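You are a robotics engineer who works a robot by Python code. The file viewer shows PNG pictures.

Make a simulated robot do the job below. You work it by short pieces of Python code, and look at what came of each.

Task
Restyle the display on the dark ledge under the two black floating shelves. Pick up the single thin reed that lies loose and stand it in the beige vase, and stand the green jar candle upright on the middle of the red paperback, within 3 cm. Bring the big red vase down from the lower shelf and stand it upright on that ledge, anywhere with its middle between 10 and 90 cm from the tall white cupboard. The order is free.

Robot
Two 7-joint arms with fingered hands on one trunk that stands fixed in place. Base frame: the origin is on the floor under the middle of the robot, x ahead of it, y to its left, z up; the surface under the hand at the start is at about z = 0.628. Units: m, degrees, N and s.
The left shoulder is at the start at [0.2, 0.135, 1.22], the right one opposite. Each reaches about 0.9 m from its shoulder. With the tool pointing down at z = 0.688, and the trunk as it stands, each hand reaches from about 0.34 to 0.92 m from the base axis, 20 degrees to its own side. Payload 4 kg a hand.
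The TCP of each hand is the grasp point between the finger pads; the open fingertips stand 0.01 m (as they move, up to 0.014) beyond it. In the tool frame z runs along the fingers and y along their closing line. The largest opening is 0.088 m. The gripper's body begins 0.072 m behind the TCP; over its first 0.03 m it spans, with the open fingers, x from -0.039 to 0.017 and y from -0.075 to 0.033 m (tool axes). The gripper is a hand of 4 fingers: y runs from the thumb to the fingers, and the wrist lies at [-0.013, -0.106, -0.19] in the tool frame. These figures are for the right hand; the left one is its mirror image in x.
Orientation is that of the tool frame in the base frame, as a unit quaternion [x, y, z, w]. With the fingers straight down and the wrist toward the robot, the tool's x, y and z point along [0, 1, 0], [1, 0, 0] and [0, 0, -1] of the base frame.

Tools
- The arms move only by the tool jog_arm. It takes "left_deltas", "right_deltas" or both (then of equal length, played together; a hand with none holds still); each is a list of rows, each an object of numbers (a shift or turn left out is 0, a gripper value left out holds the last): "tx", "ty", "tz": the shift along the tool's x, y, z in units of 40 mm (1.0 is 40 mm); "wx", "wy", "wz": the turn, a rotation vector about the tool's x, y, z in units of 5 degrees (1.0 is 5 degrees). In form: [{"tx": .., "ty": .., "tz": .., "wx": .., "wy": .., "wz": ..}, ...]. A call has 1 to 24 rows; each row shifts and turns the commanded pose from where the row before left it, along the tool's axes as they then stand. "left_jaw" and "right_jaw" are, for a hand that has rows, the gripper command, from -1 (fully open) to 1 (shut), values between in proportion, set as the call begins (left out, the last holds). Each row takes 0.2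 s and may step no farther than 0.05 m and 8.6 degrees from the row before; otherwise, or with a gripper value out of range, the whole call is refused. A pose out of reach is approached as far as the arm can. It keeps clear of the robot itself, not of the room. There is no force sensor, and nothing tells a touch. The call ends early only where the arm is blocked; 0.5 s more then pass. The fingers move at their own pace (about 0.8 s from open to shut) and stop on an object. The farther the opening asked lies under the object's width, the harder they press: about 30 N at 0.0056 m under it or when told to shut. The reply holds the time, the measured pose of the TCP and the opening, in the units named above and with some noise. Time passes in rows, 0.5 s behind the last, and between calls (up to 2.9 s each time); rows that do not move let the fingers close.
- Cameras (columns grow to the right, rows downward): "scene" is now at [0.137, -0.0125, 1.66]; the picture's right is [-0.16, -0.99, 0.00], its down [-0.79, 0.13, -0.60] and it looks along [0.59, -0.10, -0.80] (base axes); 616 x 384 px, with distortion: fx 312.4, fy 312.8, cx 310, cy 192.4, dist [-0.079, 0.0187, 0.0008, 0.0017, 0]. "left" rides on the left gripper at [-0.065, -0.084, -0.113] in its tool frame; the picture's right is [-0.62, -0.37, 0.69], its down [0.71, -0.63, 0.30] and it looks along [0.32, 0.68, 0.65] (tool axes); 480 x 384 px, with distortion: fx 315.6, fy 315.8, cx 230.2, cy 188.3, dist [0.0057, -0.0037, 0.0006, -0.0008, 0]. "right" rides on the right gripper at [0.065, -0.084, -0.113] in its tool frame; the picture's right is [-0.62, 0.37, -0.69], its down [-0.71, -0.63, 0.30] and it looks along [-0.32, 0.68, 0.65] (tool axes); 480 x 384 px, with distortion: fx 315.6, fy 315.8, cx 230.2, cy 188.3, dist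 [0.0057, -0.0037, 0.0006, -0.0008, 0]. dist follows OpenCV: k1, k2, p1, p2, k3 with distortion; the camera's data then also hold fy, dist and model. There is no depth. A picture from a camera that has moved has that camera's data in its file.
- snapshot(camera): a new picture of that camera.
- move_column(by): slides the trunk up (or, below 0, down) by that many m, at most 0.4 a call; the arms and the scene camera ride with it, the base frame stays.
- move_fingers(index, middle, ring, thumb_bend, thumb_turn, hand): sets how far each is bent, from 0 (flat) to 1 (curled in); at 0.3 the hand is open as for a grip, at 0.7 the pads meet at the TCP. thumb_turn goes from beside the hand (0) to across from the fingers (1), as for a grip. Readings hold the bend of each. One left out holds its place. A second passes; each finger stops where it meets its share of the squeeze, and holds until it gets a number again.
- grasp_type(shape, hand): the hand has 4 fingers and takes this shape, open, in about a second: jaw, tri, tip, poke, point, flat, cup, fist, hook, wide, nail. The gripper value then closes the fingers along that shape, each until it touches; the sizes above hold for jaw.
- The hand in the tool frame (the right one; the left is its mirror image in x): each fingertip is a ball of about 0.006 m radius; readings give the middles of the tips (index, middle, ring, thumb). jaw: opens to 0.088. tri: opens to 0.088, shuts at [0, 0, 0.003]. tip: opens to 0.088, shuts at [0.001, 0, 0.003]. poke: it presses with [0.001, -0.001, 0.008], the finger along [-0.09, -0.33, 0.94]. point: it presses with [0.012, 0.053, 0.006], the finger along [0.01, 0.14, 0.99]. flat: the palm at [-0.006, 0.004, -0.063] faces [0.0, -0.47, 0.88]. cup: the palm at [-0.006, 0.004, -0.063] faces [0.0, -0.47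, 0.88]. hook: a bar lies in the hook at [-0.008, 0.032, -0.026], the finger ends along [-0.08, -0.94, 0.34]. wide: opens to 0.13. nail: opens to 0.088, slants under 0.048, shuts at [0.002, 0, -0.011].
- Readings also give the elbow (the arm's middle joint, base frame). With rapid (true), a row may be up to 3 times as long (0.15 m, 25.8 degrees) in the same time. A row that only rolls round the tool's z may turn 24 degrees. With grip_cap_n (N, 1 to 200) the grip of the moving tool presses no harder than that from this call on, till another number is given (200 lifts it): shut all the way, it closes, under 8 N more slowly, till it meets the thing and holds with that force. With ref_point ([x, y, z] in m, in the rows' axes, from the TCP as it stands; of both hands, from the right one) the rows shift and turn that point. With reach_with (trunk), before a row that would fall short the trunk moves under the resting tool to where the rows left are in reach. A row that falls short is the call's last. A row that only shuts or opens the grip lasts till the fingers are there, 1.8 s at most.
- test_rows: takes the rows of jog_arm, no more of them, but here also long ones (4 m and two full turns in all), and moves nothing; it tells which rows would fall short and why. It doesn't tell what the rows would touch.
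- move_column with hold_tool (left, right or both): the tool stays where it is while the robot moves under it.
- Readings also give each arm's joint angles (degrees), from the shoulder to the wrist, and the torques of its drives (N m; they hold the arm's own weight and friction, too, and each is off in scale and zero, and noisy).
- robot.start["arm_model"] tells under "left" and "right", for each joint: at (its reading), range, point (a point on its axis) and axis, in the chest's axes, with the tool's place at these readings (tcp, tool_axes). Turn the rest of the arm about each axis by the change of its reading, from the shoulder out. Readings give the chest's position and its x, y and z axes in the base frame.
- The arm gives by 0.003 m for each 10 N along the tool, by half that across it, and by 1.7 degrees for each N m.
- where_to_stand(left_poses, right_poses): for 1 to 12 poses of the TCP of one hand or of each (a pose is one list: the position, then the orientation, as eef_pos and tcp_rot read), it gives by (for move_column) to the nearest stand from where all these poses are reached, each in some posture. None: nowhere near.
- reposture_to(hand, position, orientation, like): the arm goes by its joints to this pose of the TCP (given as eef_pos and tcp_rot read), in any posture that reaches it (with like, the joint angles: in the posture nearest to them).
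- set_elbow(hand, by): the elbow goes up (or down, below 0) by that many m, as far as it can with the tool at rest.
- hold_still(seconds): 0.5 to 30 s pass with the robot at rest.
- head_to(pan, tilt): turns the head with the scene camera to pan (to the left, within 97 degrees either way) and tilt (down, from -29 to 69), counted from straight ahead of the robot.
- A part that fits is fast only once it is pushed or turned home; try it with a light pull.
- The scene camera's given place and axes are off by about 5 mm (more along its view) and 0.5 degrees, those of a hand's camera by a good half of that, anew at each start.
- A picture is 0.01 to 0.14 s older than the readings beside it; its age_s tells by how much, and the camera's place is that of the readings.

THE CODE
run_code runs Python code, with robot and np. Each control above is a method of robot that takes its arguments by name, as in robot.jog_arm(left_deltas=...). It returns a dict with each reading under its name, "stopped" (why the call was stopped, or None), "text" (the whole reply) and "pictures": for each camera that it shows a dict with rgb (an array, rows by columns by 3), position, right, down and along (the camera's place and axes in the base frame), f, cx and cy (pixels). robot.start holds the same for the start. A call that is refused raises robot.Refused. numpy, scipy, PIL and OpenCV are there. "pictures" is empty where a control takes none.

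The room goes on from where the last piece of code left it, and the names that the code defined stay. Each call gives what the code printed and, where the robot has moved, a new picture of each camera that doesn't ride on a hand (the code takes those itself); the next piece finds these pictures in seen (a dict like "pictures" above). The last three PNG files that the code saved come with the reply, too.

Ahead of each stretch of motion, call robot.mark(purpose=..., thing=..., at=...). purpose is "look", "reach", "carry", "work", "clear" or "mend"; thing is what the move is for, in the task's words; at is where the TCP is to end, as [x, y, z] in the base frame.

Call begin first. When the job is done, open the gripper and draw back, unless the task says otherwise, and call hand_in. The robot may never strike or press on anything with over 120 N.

Request:
begin()

```text
The code runs in /workdir/runs/start0.
time: 0.0
left_eef_pos: [0.5001, 0.1405, 1.5134]
left_tcp_rot: [0.707, 0.707, -0.001, 0.0]
left_opening: 0.0876
left_shape: jaw
left_bend: [0.3, 0.3, 0.3, 0.3, 0.97]
left_fingertips: [[-0.0049, 0.049, 0.0027], [0.0087, 0.0498, 0.003], [0.0227, 0.0499, -0.0002], [0.0003, -0.0498, 0.0003]]
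left_joint angles: [3.8, -21.5, -0.8, 93.1, 2.6, 71.4, -4.6]
left_joint torques: [-0.09, -1.34, 0.13, -5.54, 0.12, -0.46, 0.0]
left_elbow: [0.1019, 0.1299, 1.5707]
right_eef_pos: [0.5903, -0.2872, 1.5272]
right_tcp_rot: [0.707, 0.707, -0.001, 0.0]
right_opening: 0.0872
right_shape: jaw
right_bend: [0.3, 0.3, 0.3, 0.3, 0.97]
right_fingertips: [[0.0042, 0.0489, 0.0015], [-0.0091, 0.05, 0.0023], [-0.0239, 0.0503, 0.0], [-0.0001, -0.0497, 0.0011]]
right_joint angles: [28.7, -0.1, -1.4, 71.4, 18.1, 76.3, -29.3]
right_joint torques: [-0.59, -9.18, 0.51, -3.51, 0.26, -0.35, -0.02]
right_elbow: [0.2316, -0.1559, 1.5792]
trunk travel left (down, up): [-0.675, 0.095]
chest position: [0.2012, -0.0005, 1.2197]
chest axes: [[1.0, 0.0, -0.001], [0.0, 1.0, 0.0001], [0.001, -0.0001, 1.0]]
head pan, tilt: [-9.3, 53.0]
at 0 s; pictures: scene
```

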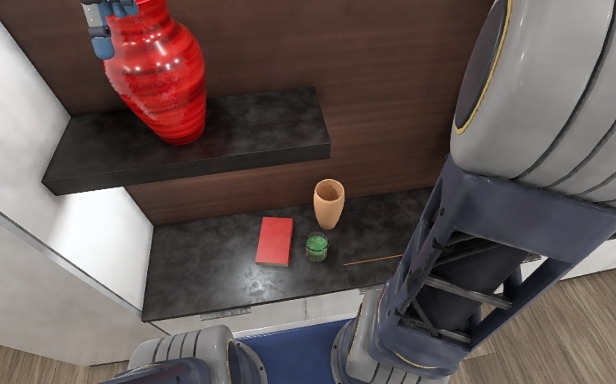

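```python
import numpy as np, cv2, json
from PIL import Image
print(robot.start.keys())
for k,v in robot.start.items():
    if k not in('pictures','text'): print(k, v)
P=robot.start['pictures']
for c in P:
    print(c,{k:v for k,v in P[c].items() if k!='rgb'})
def save(p,name,s=2):
    im=p['rgb'] if isinstance(p,dict) else p
    im=cv2.resize(np.asarray(im),None,fx=s,fy=s,interpolation=cv2.INTER_CUBIC)
    Image.fromarray(im).save(name)
S0=robot.snapshot(camera='scene')
print(S0.keys())
save(S0['pictures']['scene'],'s0.png',2.5)
L0=robot.snapshot(camera='left');save(L0['pictures']['left'],'l0.png',2)
R0=robot.snapshot(camera='right');save(R0['pictures']['right'],'r0.png',2)
print(S0['text'])
print({k:v for k,v in L0['pictures']['left'].items() if k!='rgb'})
```

```text
dict_keys(['stopped', 'text', 'time', 'left_eef_pos', 'left_tcp_rot', 'left_opening', 'left_shape', 'left_bend', 'left_fingertips', 'left_joint angles', 'left_joint torques', 'left_elbow', 'right_eef_pos', 'right_tcp_rot', 'right_opening', 'right_shape', 'right_bend', 'right_fingertips', 'right_joint angles', 'right_joint torques', 'right_elbow', 'trunk travel left (down, up)', 'chest position', 'chest axes', 'head pan, tilt', 'pictures', 'arm_model'])
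stopped None
time 0.0
left_eef_pos [0.5001, 0.1405, 1.5134]
left_tcp_rot [0.707, 0.707, -0.001, 0.0]
left_opening 0.0876
left_shape jaw
left_bend [0.3, 0.3, 0.3, 0.3, 0.97]
left_fingertips [[-0.0049, 0.049, 0.0027], [0.0087, 0.0498, 0.003], [0.0227, 0.0499, -0.0002], [0.0003, -0.0498, 0.0003]]
left_joint angles [3.8, -21.5, -0.8, 93.1, 2.6, 71.4, -4.6]
left_joint torques [-0.09, -1.34, 0.13, -5.54, 0.12, -0.46, 0.0]
left_elbow [0.1019, 0.1299, 1.5707]
right_eef_pos [0.5903, -0.2872, 1.5272]
right_tcp_rot [0.707, 0.707, -0.001, 0.0]
right_opening 0.0872
right_shape jaw
right_bend [0.3, 0.3, 0.3, 0.3, 0.97]
right_fingertips [[0.0042, 0.0489, 0.0015], [-0.0091, 0.05, 0.0023], [-0.0239, 0.0503, 0.0], [-0.0001, -0.0497, 0.0011]]
right_joint angles [28.7, -0.1, -1.4, 71.4, 18.1, 76.3, -29.3]
right_joint torques [-0.59, -9.18, 0.51, -3.51, 0.26, -0.35, -0.02]
right_elbow [0.2316, -0.1559, 1.5792]
trunk travel left (down, up) [-0.675, 0.095]
chest position [0.2012, -0.0005, 1.2197]
chest axes [[1.0, 0.0, -0.001], [0.0, 1.0, 0.0001], [0.001, -0.0001, 1.0]]
head pan, tilt [-9.3, 53.0]
arm_model {'left': {'at': [3.81, -21.46, -0.76, 93.14, 2.63, 71.43, -4.62], 'range': [[-124.0, 124.0], [-84.0, 118.0], [-147.0, 147.0], [2.0, 147.0], [-164.0, 164.0], [-115.0, 115.0], [-172.0, 172.0]], 'point': [[-0.0011, 0.1351, -0.1495], [-0.0012, 0.1351, 0.0005], [-0.0408, 0.1325, 0.101], [-0.0988, 0.1292, 0.3493], [-0.0137, 0.1362, 0.4167], [0.1918, 0.1528, 0.4852], [0.234, 0.1528, 0.4294]], 'axis': [[-0.001, 0.0001, 1.0], [-0.0664, 0.9978, -0.0002], [0.3661, 0.0242, -0.9303], [-0.0787, 0.9969, -0.005], [-0.9459, -0.0763, -0.3153], [-0.0642, 0.9968, -0.0486], [-0.6026, 0.0, 0.798]], 'slides': [False, False, False, False, False, False, False], 'tcp': [0.2979, 0.1402, 0.2955], 'tool_axes': [[0.0, 1.0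, -0.0001], [1.0, 0.0, 0.001], [0.001, -0.0001, -1.0]]}, 'right': {'at': [28.69, -0.1, -1.4, 71.43, 18.08, 76.26, -29.28], 'range': [[-124.0, 124.0], [-84.0, 118.0], [-147.0, 147.0], [2.0, 147.0], [-164.0, 164.0], [-115.0, 115.0], [-172.0, 172.0]], 'point': [[-0.0011, -0.1349, -0.1495], [-0.0012, -0.1349, 0.0005], [-0.0015, -0.1348, 0.1086], [0.0299, -0.1531, 0.361], [0.1034, -0.1957, 0.4289], [0.2814, -0.299, 0.4986], [0.3236, -0.299, 0.4428]], 'axis': [[0.001, -0.0001, -1.0], [0.4801, 0.8772, 0.0004], [-0.0026, 0.001, 1.0], [0.5015, 0.8652, 0.0005], [0.8193, -0.4751, 0.321], [0.3904, 0.8723, 0.2944], [0.6025, -0.0003, -0.7981]], 'slides': [False, False, False, False, False, False, False], 'tcp': [0.3875, -0.2865, 0.3089], 'tool_axes': [[0.0001, 1.0, -0.0003], [1.0, -0.0001, 0.0008], [0.0008, -0.0003, -1.0]]}}
scene {'position': array([ 0.137 , -0.0125,  1.66  ]), 'right': array([-1.609e-01, -9.870e-01,  1.000e-04]), 'down': array([-0.7885,  0.1285, -0.6015]), 'along': array([ 0.5937, -0.0969, -0.7989]), 'f': 312.4, 'cx': 310.0, 'cy': 192.4, 'fy': 312.8, 'dist': array([-0.079 ,  0.0187,  0.0008,  0.0017,  0.    ]), 'model': 'radial', 'age_s': 0.037}
right {'position': array([ 0.5082, -0.2212,  1.6402]), 'right': array([ 0.3691, -0.6198,  0.6926]), 'down': array([-0.6299, -0.7148, -0.3039]), 'along': array([ 0.6834, -0.3241, -0.6542]), 'f': 315.6, 'cx': 230.2, 'cy': 188.3, 'fy': 315.8, 'dist': array([ 0.0057, -0.0037,  0.0006, -0.0008,  0.    ]), 'model': 'radial', 'age_s': 0.054}
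left {'position': array([0.416 , 0.0737, 1.6265]), 'right': array([-0.3695, -0.6197, -0.6925]), 'down': array([-0.6293,  0.7152, -0.3042]), 'along': array([ 0.6837,  0.3234, -0.6542]), 'f': 315.6, 'cx': 230.2, 'cy': 188.3, 'fy': 315.8, 'dist': array([ 0.0057, -0.0037,  0.0006, -0.0008,  0.    ]), 'model': 'radial', 'age_s': 0.034}
dict_keys(['stopped', 'text', 'taken', 'pictures'])
taken
{'position': array([0.416 , 0.0737, 1.6265]), 'right': array([-0.3695, -0.6197, -0.6925]), 'down': array([-0.6293,  0.7152, -0.3042]), 'along': array([ 0.6837,  0.3234, -0.6542]), 'f': 315.6, 'cx': 230.2, 'cy': 188.3, 'fy': 315.8, 'dist': array([ 0.0057, -0.0037,  0.0006, -0.0008,  0.    ]), 'model': 'radial', 'age_s': 0.034}
at 0 s; pictures: s0.png, l0.png, r0.png
```

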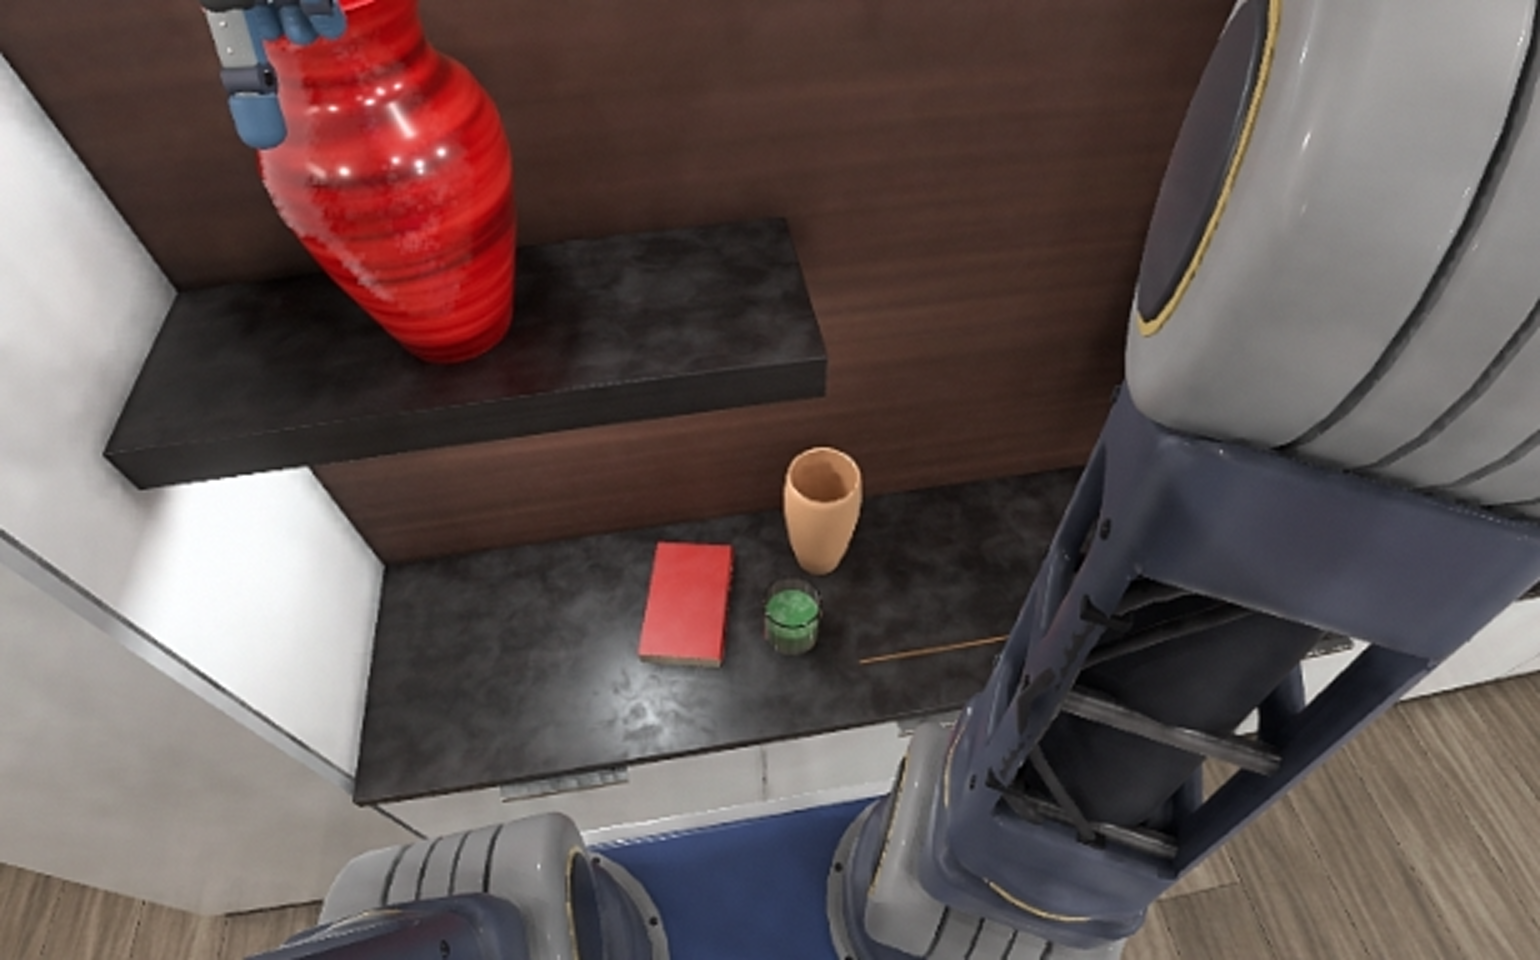

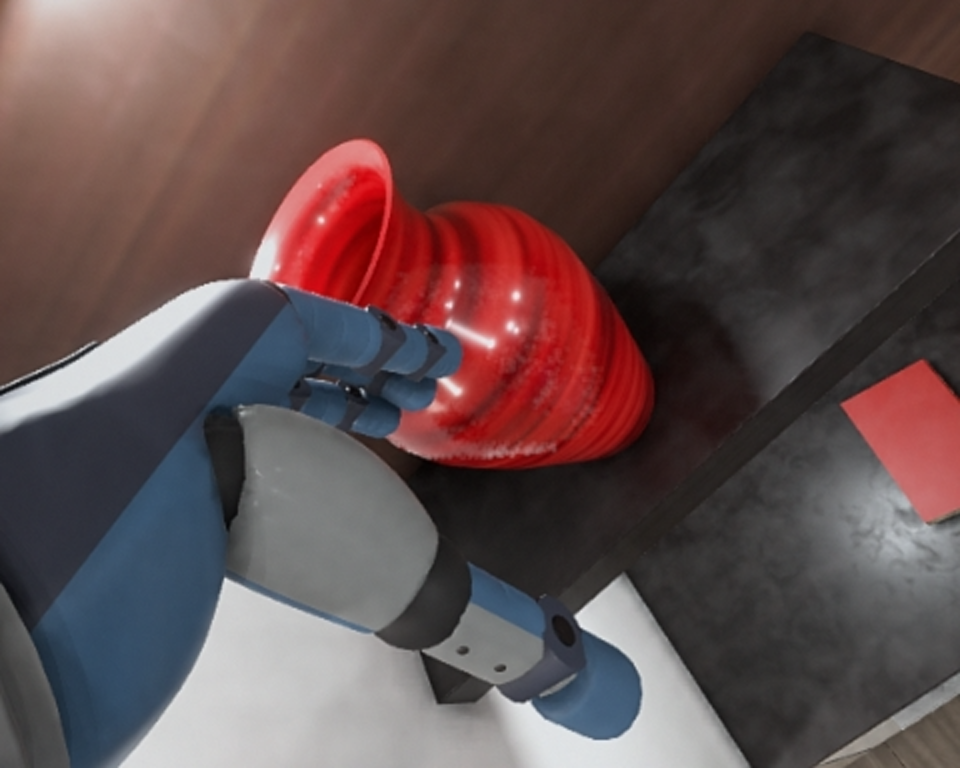

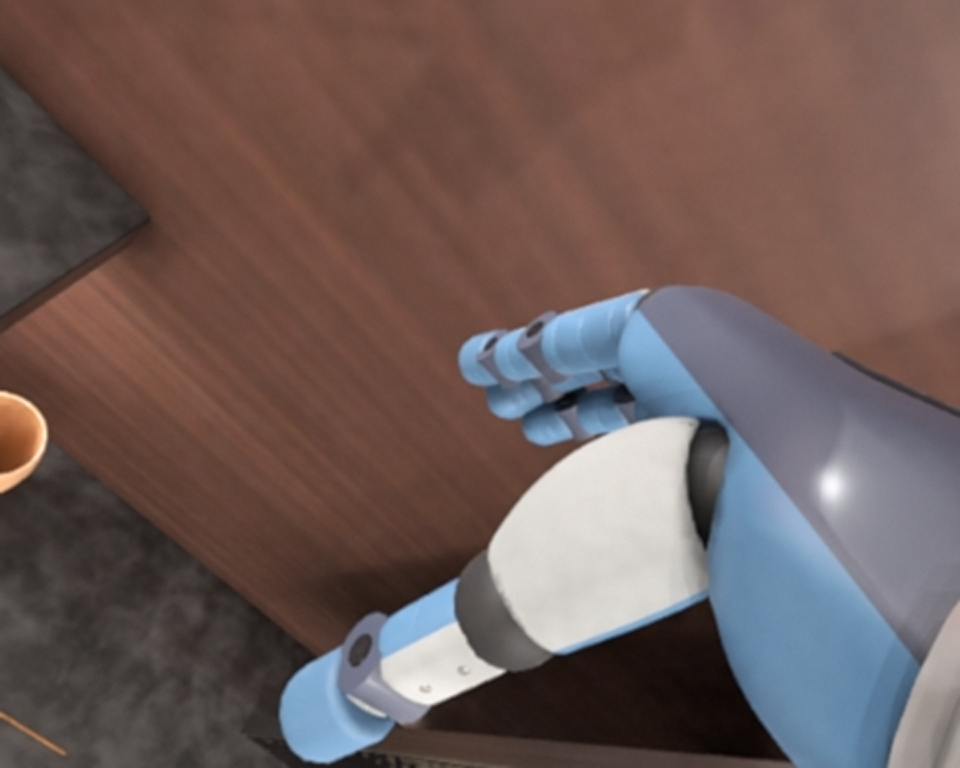

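```python
from scipy.spatial.transform import Rotation as Rot
from scipy.optimize import least_squares
def K(p): return np.array([[p['f'],0,p['cx']],[0,p.get('fy',p['f']),p['cy']],[0,0,1.]])
def RC(p):
    M=np.array([p['right'],p['down'],p['along']],float)
    u,s,vt=np.linalg.svd(M); return u@vt
def ray(p,u,v):
    n=cv2.undistortPointsIter(np.array([[[u,v]]],float),K(p),np.array(p['dist'],float),None,None,(3,100,1e-9))[0,0]
    d=RC(p).T@np.array([n[0],n[1],1]); return d/np.linalg.norm(d)
def proj(p,X):
    X=np.atleast_2d(np.array(X,float)); Xc=(X-p['position'])@RC(p).T
    return cv2.projectPoints(Xc,np.zeros(3),np.zeros(3),K(p),np.array(p['dist'],float))[0][:,0]
def onz(p,u,v,z):
    d=ray(p,u,v);o=np.array(p['position']);return o+d*(z-o[2])/d[2]
def onax(p,u,v,ax,val):
    d=ray(p,u,v);o=np.array(p['position']);return o+d*(val-o[ax])/d[ax]
def tri(obs):
    A=np.zeros((3,3));b=np.zeros(3)
    for p,u,v in obs:
        d=ray(p,u,v);M=np.eye(3)-np.outer(d,d);A+=M;b+=M@p['position']
    X=np.linalg.solve(A,b)
    return X,[np.round(proj(p,X)[0]-[u,v],1) for p,u,v in obs]
def crop(p,x0,y0,x1,y1,name,s=8,pts=None,gamma=1.0,step=10):
    im=np.asarray(p['rgb'])[y0:y1,x0:x1]
    if gamma!=1: im=(255*(im/255.)**gamma).astype(np.uint8)
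    im=cv2.resize(im,None,fx=s,fy=s,interpolation=cv2.INTER_CUBIC).copy()
    for x in range((x0//step+1)*step,x1,step):
        X=int((x-x0+.5)*s);cv2.line(im,(X,0),(X,8),(255,255,0),1);cv2.putText(im,str(x),(X-12,20),0,.4,(255,255,0),1)
    for y in range((y0//step+1)*step,y1,step):
        Y=int((y-y0+.5)*s);cv2.line(im,(0,Y),(8,Y),(255,255,0),1);cv2.putText(im,str(y),(10,Y+4),0,.4,(255,255,0),1)
    if pts is not None:
        for u,v in pts:
            if abs(u)<1e4 and abs(v)<1e4: cv2.circle(im,(int((u-x0+.5)*s),int((v-y0+.5)*s)),1,(0,255,255),-1)
    Image.fromarray(im).save(name)
np.set_printoptions(precision=4,suppress=True,linewidth=150)
s0=S0['pictures']['scene'];l0=L0['pictures']['left'];r0=R0['pictures']['right']
def q(x,s): return (x+.5)/s-.5
# shelf corners
print('shelf back right',tri([(s0,q(785,2.5),q(217,2.5)),(l0,q(808,2),q(32,2)),]))
print('shelf front right',tri([(s0,q(826,2.5),q(356,2.5)),(r0,q(150,2),q(217,2)),]))
print('shelf back right',tri([(s0,q(785,2.5),q(217,2.5)),(l0,q(808,2),q(32,2)),(r0,q(150,2),q(217,2))]))
print('book bl',tri([(s0,q(658,2.5),q(543,2.5)),(l0,q(841,2),q(404,2))]))
print('book br',tri([(s0,q(732,2.5),q(546,2.5)),(l0,q(924,2),q(360,2))]))
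print('book fl',tri([(s0,q(640,2.5),q(655,2.5)),(l0,q(927,2),q(521,2))]))
print('ledge corner',tri([(s0,q(385,2.5),q(566,2.5)),(l0,q(625,2),q(573,2))]))
for n,(u,v) in dict(bl=(385,566),fl=(355,802),fr=(960,706),back=(1080,467),reedL=(860,662),reedM=(1005,637),vase=(818,560),candle=(792,640)).items():
    print(n,onz(s0,q(u,2.5),q(v,2.5),0.628))
print('reed R',onz(r0,q(66,2),q(753,2),0.63),onz(r0,q(0,2),q(714,2),0.63))
crop(s0,240,165,420,285,'a.png',8)
crop(s0,30,0,230,200,'b.png',6,gamma=.7)
crop(l0,110,50,340,250,'c.png',5)
```

```text
shelf back right (array([ 0.8456, -0.1385,  1.1728]), [array([ 0.2, -0.3]), array([-0.1,  0.7])])
shelf front right (array([ 0.8717, -0.1538,  1.0251]), [array([-13.2, -19.8]), array([-12.4,  34.7])])
shelf back right (array([ 0.8457, -0.1387,  1.1725]), [array([ 0.3, -0.2]), array([0. , 0.7]), array([ 0. , -0.2])])
book bl (array([0.8116, 0.0595, 0.6362]), [array([ 0.9, -0.5]), array([-0.6,  1.2])])
book br (array([ 0.7792, -0.0517,  0.649 ]), [array([ 0.6, -0.3]), array([-0.4,  0.9])])
book fl (array([0.6318, 0.1   , 0.6276]), [array([ 0.9, -0.4]), array([-0.7,  1.2])])
ledge corner (array([0.8343, 0.4851, 0.6368]), [array([ 0.6, -0.1]), array([-0.4,  0.5])])
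bl [0.8401 0.4916 0.628 ]
fl [0.4789 0.4867 0.628 ]
fr [ 0.4841 -0.3249  0.628 ]
back [ 0.852  -0.6517  0.628 ]
reedL [ 0.5702 -0.2039  0.628 ]
reedM [ 0.5729 -0.4202  0.628 ]
vase [ 0.7448 -0.1776  0.628 ]
candle [ 0.6192 -0.1148  0.628 ]
reed R [ 0.5724 -0.5099  0.63  ] [ 0.5701 -0.4151  0.63  ]
at 0 s; pictures: a.png, b.png, c.png
```

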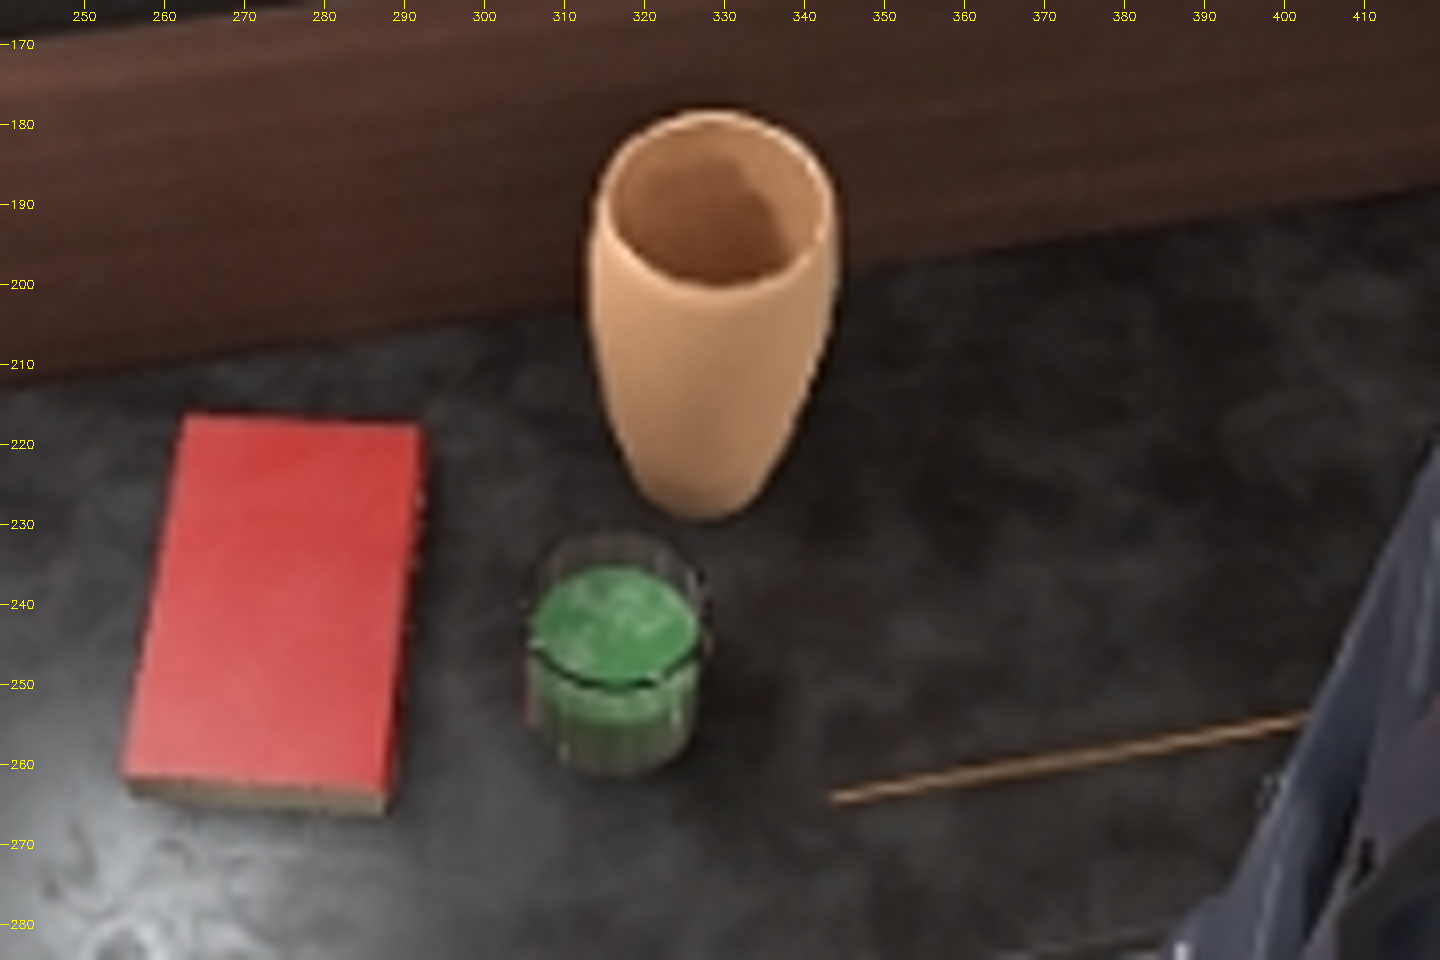

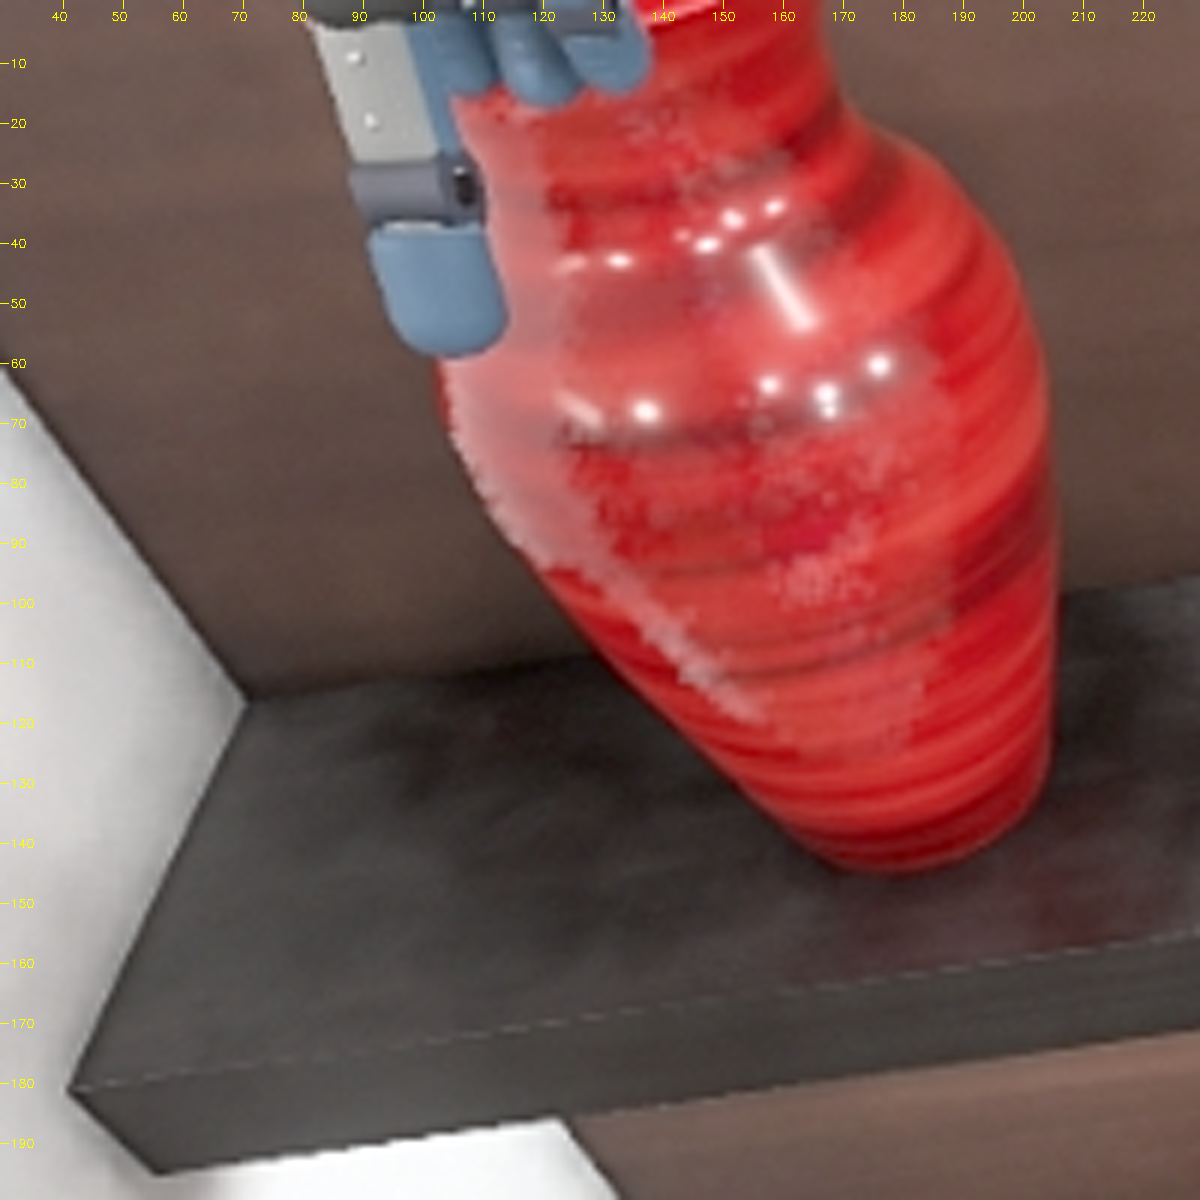

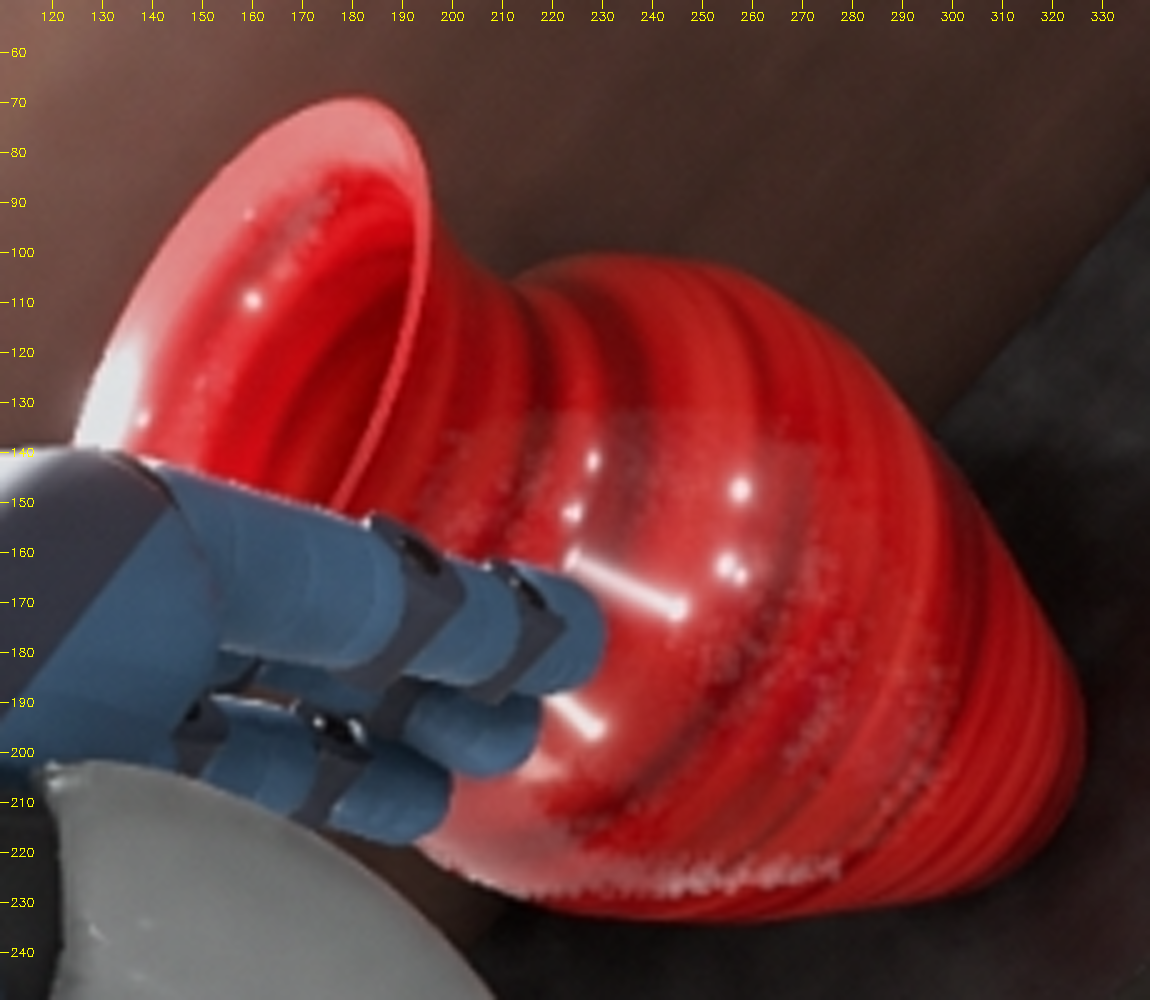

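```python
robot.mark(purpose='look',thing='big red vase and the shelves',at=[0.5,0.14,1.513])
r=robot.head_to(pan=8,tilt=14)
print(r['text'])
s1=robot.snapshot(camera='scene')['pictures']['scene']
save(s1,'s1.png',2.5)
```

```text
time: 1.4
left_eef_pos: [0.4996, 0.1407, 1.5136]
left_tcp_rot: [0.707, 0.707, -0.001, 0.0]
left_opening: 0.0876
left_shape: jaw
left_bend: [0.3, 0.3, 0.3, 0.3, 0.97]
left_fingertips: [[-0.0049, 0.049, 0.0027], [0.0087, 0.0498, 0.003], [0.0227, 0.0499, -0.0002], [0.0003, -0.0498, 0.0003]]
left_joint angles: [3.8, -21.5, -0.8, 93.1, 2.6, 71.6, -4.6]
left_joint torques: [-0.28, -0.87, 0.07, -5.37, 0.08, -0.43, -0.01]
left_elbow: [0.1019, 0.1299, 1.5707]
right_eef_pos: [0.5904, -0.2872, 1.5272]
right_tcp_rot: [0.707, 0.707, -0.001, 0.0]
right_opening: 0.0872
right_shape: jaw
right_bend: [0.3, 0.3, 0.3, 0.3, 0.97]
right_fingertips: [[0.0042, 0.0489, 0.0015], [-0.0091, 0.05, 0.0023], [-0.0239, 0.0503, 0.0], [-0.0001, -0.0497, 0.0011]]
right_joint angles: [28.7, -0.1, -1.4, 71.4, 18.0, 76.3, -29.2]
right_joint torques: [-0.54, -9.18, 0.54, -3.55, 0.26, -0.34, -0.05]
right_elbow: [0.2325, -0.1535, 1.5795]
trunk travel left (down, up): [-0.675, 0.095]
chest position: [0.2012, -0.0005, 1.2197]
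chest axes: [[1.0, 0.0, -0.001], [0.0, 1.0, 0.0001], [0.001, -0.0001, 1.0]]
head pan, tilt: [8.1, 14.0]
at 1 s; pictures: scene, s1.png
```

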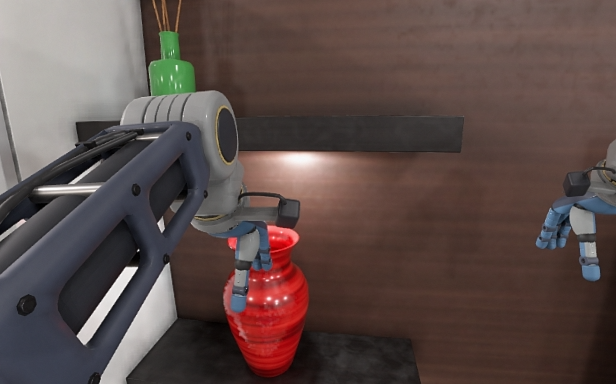

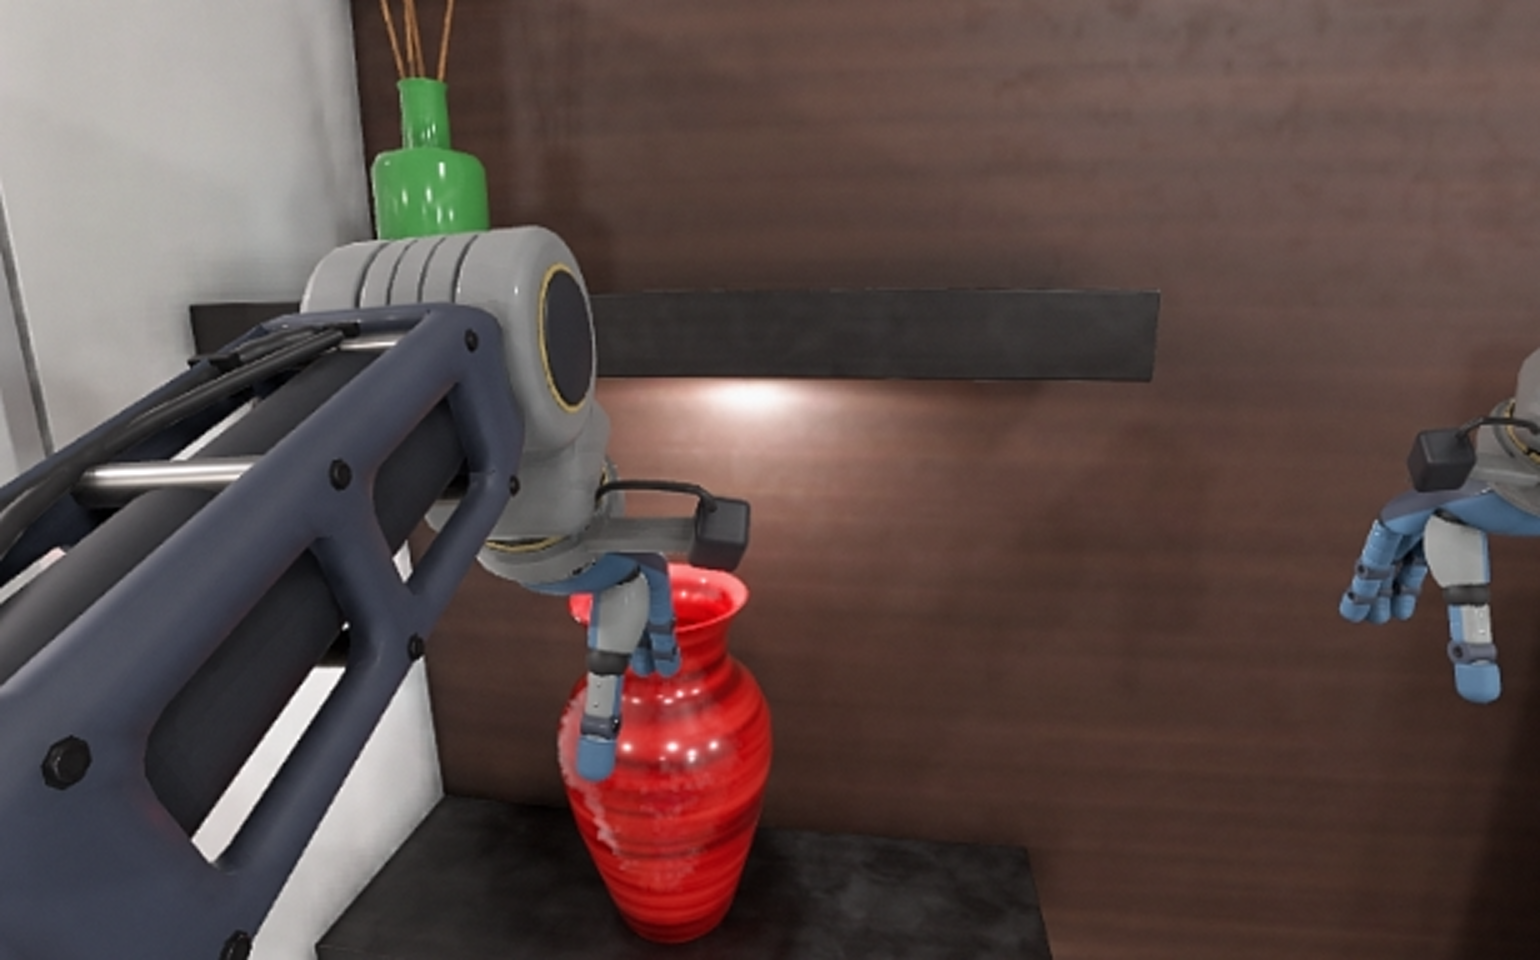

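```python
print({k:v for k,v in s1.items() if k!='rgb'})
zs=1.1725
for n,(u,v) in dict(fl=(41.5,181),fr=(q(826,2.5),q(356,2.5)),bl=(70.5,116.5)).items(): print('shelf',n,onz(s0,u,v,zs))
xf=onz(s0,q(826,2.5),q(356,2.5),zs)[0]
print('under',onax(s0,q(825,2.5),q(396,2.5),0,xf),onax(s0,56,195,0,xf))
for uv in [(1160,291),(1152,381),(190,305)]: print('upper',onax(s1,q(uv[0],2.5),q(uv[1],2.5),0,xf))
print(tri([(s0,q(785,2.5),q(217,2.5)),(l0,q(808,2),q(32,2)),(r0,q(150,2),q(217,2)),(s1,q(1028,2.5),q(847,2.5))]))
def redmask(p):
    im=np.asarray(p['rgb']).astype(float)
    return (im[...,0]-0.5*(im[...,1]+im[...,2]))
crop(s1,210,215,325,384,'a.png',7)
for n,p in dict(s0=s0,s1=s1,l0=l0).items():
    m=redmask(p)
    Image.fromarray(np.clip(m*2,0,255).astype(np.uint8)).save(n+'m.png') if n=='l0' else None
```

```text
{'position': array([0.1576, 0.0134, 1.7212]), 'right': array([ 0.1404, -0.9901, -0.0002]), 'down': array([-0.2406, -0.0339, -0.97  ]), 'along': array([ 0.9604,  0.1363, -0.2429]), 'f': 312.4, 'cx': 310.0, 'cy': 192.4, 'fy': 312.8, 'dist': array([-0.079 ,  0.0187,  0.0008,  0.0017,  0.    ]), 'model': 'radial', 'age_s': 0.053}
shelf fl [0.622  0.4894 1.1725]
shelf fr [ 0.6304 -0.1383  1.1725]
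shelf bl [0.8368 0.4926 1.1725]
under [ 0.6304 -0.1401  1.1204] [0.6304 0.4984 1.1132]
upper [ 0.6304 -0.1394  1.7208]
upper [ 0.6304 -0.1401  1.6697]
upper [0.6304 0.496  1.715 ]
(array([ 0.8436, -0.1402,  1.1755]), [array([ 1. , -0.8]), array([ 1.1, -1. ]), array([0.5, 0.3]), array([-2.2,  0.6])])
at 1 s; pictures: a.png, l0m.png
```

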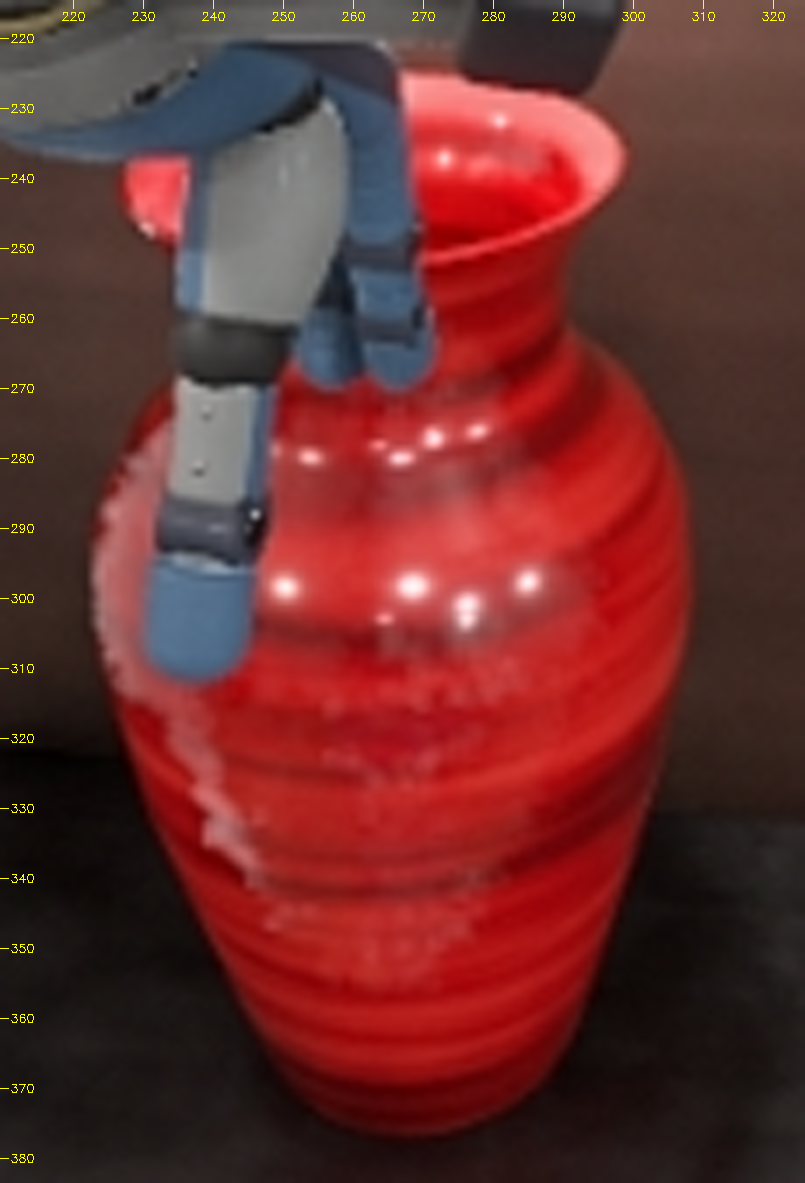

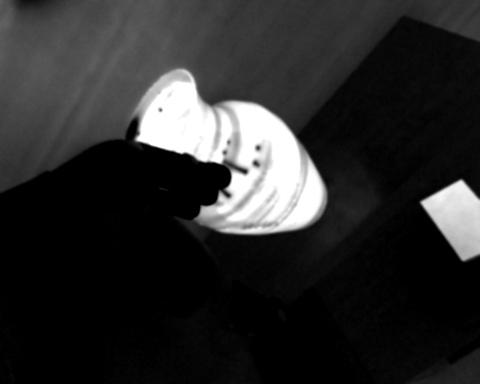

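```python
def cp(L,x0,y0,s): return np.array([[x0+(X+.5)/s-.5,y0+(Y+.5)/s-.5] for X,Y in L])
sil={'s1':(s1,cp([(585,225),(568,280),(570,320),(620,365),(660,420),(685,490),(692,570),(682,680),(655,800),(620,910),(585,1010),(560,1065),(500,1115),(410,1135),(330,1118),(275,1070),(215,945),(150,810),(105,680),(90,580),(100,510),(130,445),(165,400)],210,215,7)),
's0':(s0,cp([(822,10),(838,90),(880,132),(950,180),(1010,260),(1045,370),(1058,500),(1058,650),(1050,770),(1010,828),(950,862),(890,873),(830,858),(790,828),(700,740),(610,655),(530,560),(470,490),(437,400)],30,0,6)),
'l0':(l0,cp([(440,220),(475,260),(515,277),(600,253),(700,260),(800,305),(880,370),(950,460),(1020,570),(1070,670),(1085,740),(1060,820),(1000,880),(900,905),(750,922),(600,918),(490,897),(420,850)],110,50,5))}
rims=[(l0,cp([(78,440),(110,350),(160,265),(230,175),(300,115),(355,97),(400,115),(425,160),(432,230),(420,320),(385,420),(345,505)],110,50,5)),
(s1,cp([(405,73),(470,80),(560,97),(610,125),(625,155),(605,195),(560,228),(490,253),(425,263),(125,190),(140,228),(175,245)],210,215,7))]
def circ(c,r,n=200):
    t=np.linspace(0,2*np.pi,n);return np.c_[c[0]+r*np.cos(t),c[1]+r*np.sin(t),np.full(n,c[2])]
def circres(x,obs):
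    out=[]
    for p,pts in obs:
        pr=proj(p,circ(x[:3],x[3],720))
        out+=list(np.min(np.linalg.norm(pts[:,None]-pr[None],axis=2),axis=1))
    return np.array(out)
f=least_squares(circres,[.73,.19,1.48,.07],args=(rims,),diff_step=1e-3);print(f.x,np.round(f.fun,1))
rim=f.x
from scipy.interpolate import PchipInterpolator
fr=np.array([0,.1,.3,.5,.62,.72,.78,.83,.88,.94,1.])
def silres(x):
    cx,cy,z0,z1=x[:4];rs=x[4:]
    zz=np.linspace(z0,z1,300);R=PchipInterpolator(z0+fr*(z1-z0),rs)(zz);out=[]
    for p,pts in sil.values():
        o=np.array(p['position'])
        for u,v in pts:
            d=ray(p,u,v);t=(zz-o[2])/d[2];X=o+t[:,None]*d
            out.append(np.min(np.hypot(X[:,0]-cx,X[:,1]-cy)-R)*500)
    out+=list(circres([cx,cy,z1,rs[-1]],rims))
    out+=list(np.diff(np.diff(rs)/np.diff(fr))*.5)
    out.append((z0-1.172)*300)
    return np.array(out)
f=least_squares(silres,np.r_[rim[0],rim[1],1.172,rim[2],[.045,.055,.075,.09,.095,.08,.062,.054,.052,.056,rim[3]]],diff_step=2e-4)
print(f.x,np.round(f.fun,1))
VX=f.x;prof=PchipInterpolator(fr*(VX[3]-VX[2]),VX[4:])
for h in np.arange(0,VX[3]-VX[2],.02):print(round(h,3),np.round(prof(h),4))
pts=np.vstack([circ([VX[0],VX[1],VX[2]+h],prof(h),60) for h in np.linspace(0,VX[3]-VX[2],14)])
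crop(s1,210,215,325,384,'a.png',6,proj(s1,pts));crop(l0,110,50,340,250,'c.png',5,proj(l0,pts))
```

```text
[0.722  0.1886 1.4794 0.0697] [0.3 0.  0.8 1.  0.4 0.1 0.3 0.3 0.3 0.2 0.6 0.4 1.6 1.1 1.6 1.7 1.2 0.1 0.2 0.3 0.7 0.2 0.7 0.1]
[0.7361 0.193  1.1677 1.4731 0.0503 0.0604 0.0776 0.0902 0.0914 0.0771 0.055  0.0542 0.0542 0.0587 0.0721] [ 0.6  1.   1.1  2.5  1.4  0.3  1.   0.8  1.6  1.4  1.7  1.5  0.7 -0.4 -1.  -0.7 -1.5 -0.8 -0.4 -0.2 -1.  -0.9 -1.2 -1.5 -2.  -0.3 -1.8 -2.6 -1.6
 -1.4 -0.9 -0.7 -0.3  0.8  1.4  0.9  1.   0.4  1.2  0.9  3.   1.6  0.1 -0.   0.9  0.7 -0.7 -0.3 -0.  -0.5 -0.2 -0.3 -0.8 -1.3 -1.1 -0.9 -0.4 -0.2
  0.6 -0.7  0.2  0.2  0.9  1.1  0.6  0.3  0.3  0.1  0.1  0.4  0.3  0.5  1.6  1.1  1.5  1.6  1.   0.5  0.5  0.6  1.   0.1  0.3  0.4 -0.  -0.  -0.
 -0.1 -0.1  0.2  0.   0.   0.1 -1.3]
0.0 0.0503
0.02 0.057
0.04 0.0633
0.06 0.0692
0.08 0.0747
0.1 0.0797
0.12 0.0848
0.14 0.0889
0.16 0.0905
0.18 0.0913
0.2 0.089
0.22 0.077
0.24 0.0549
0.26 0.0542
0.28 0.0563
0.3 0.0671
at 1 s; pictures: a.png, c.png
```

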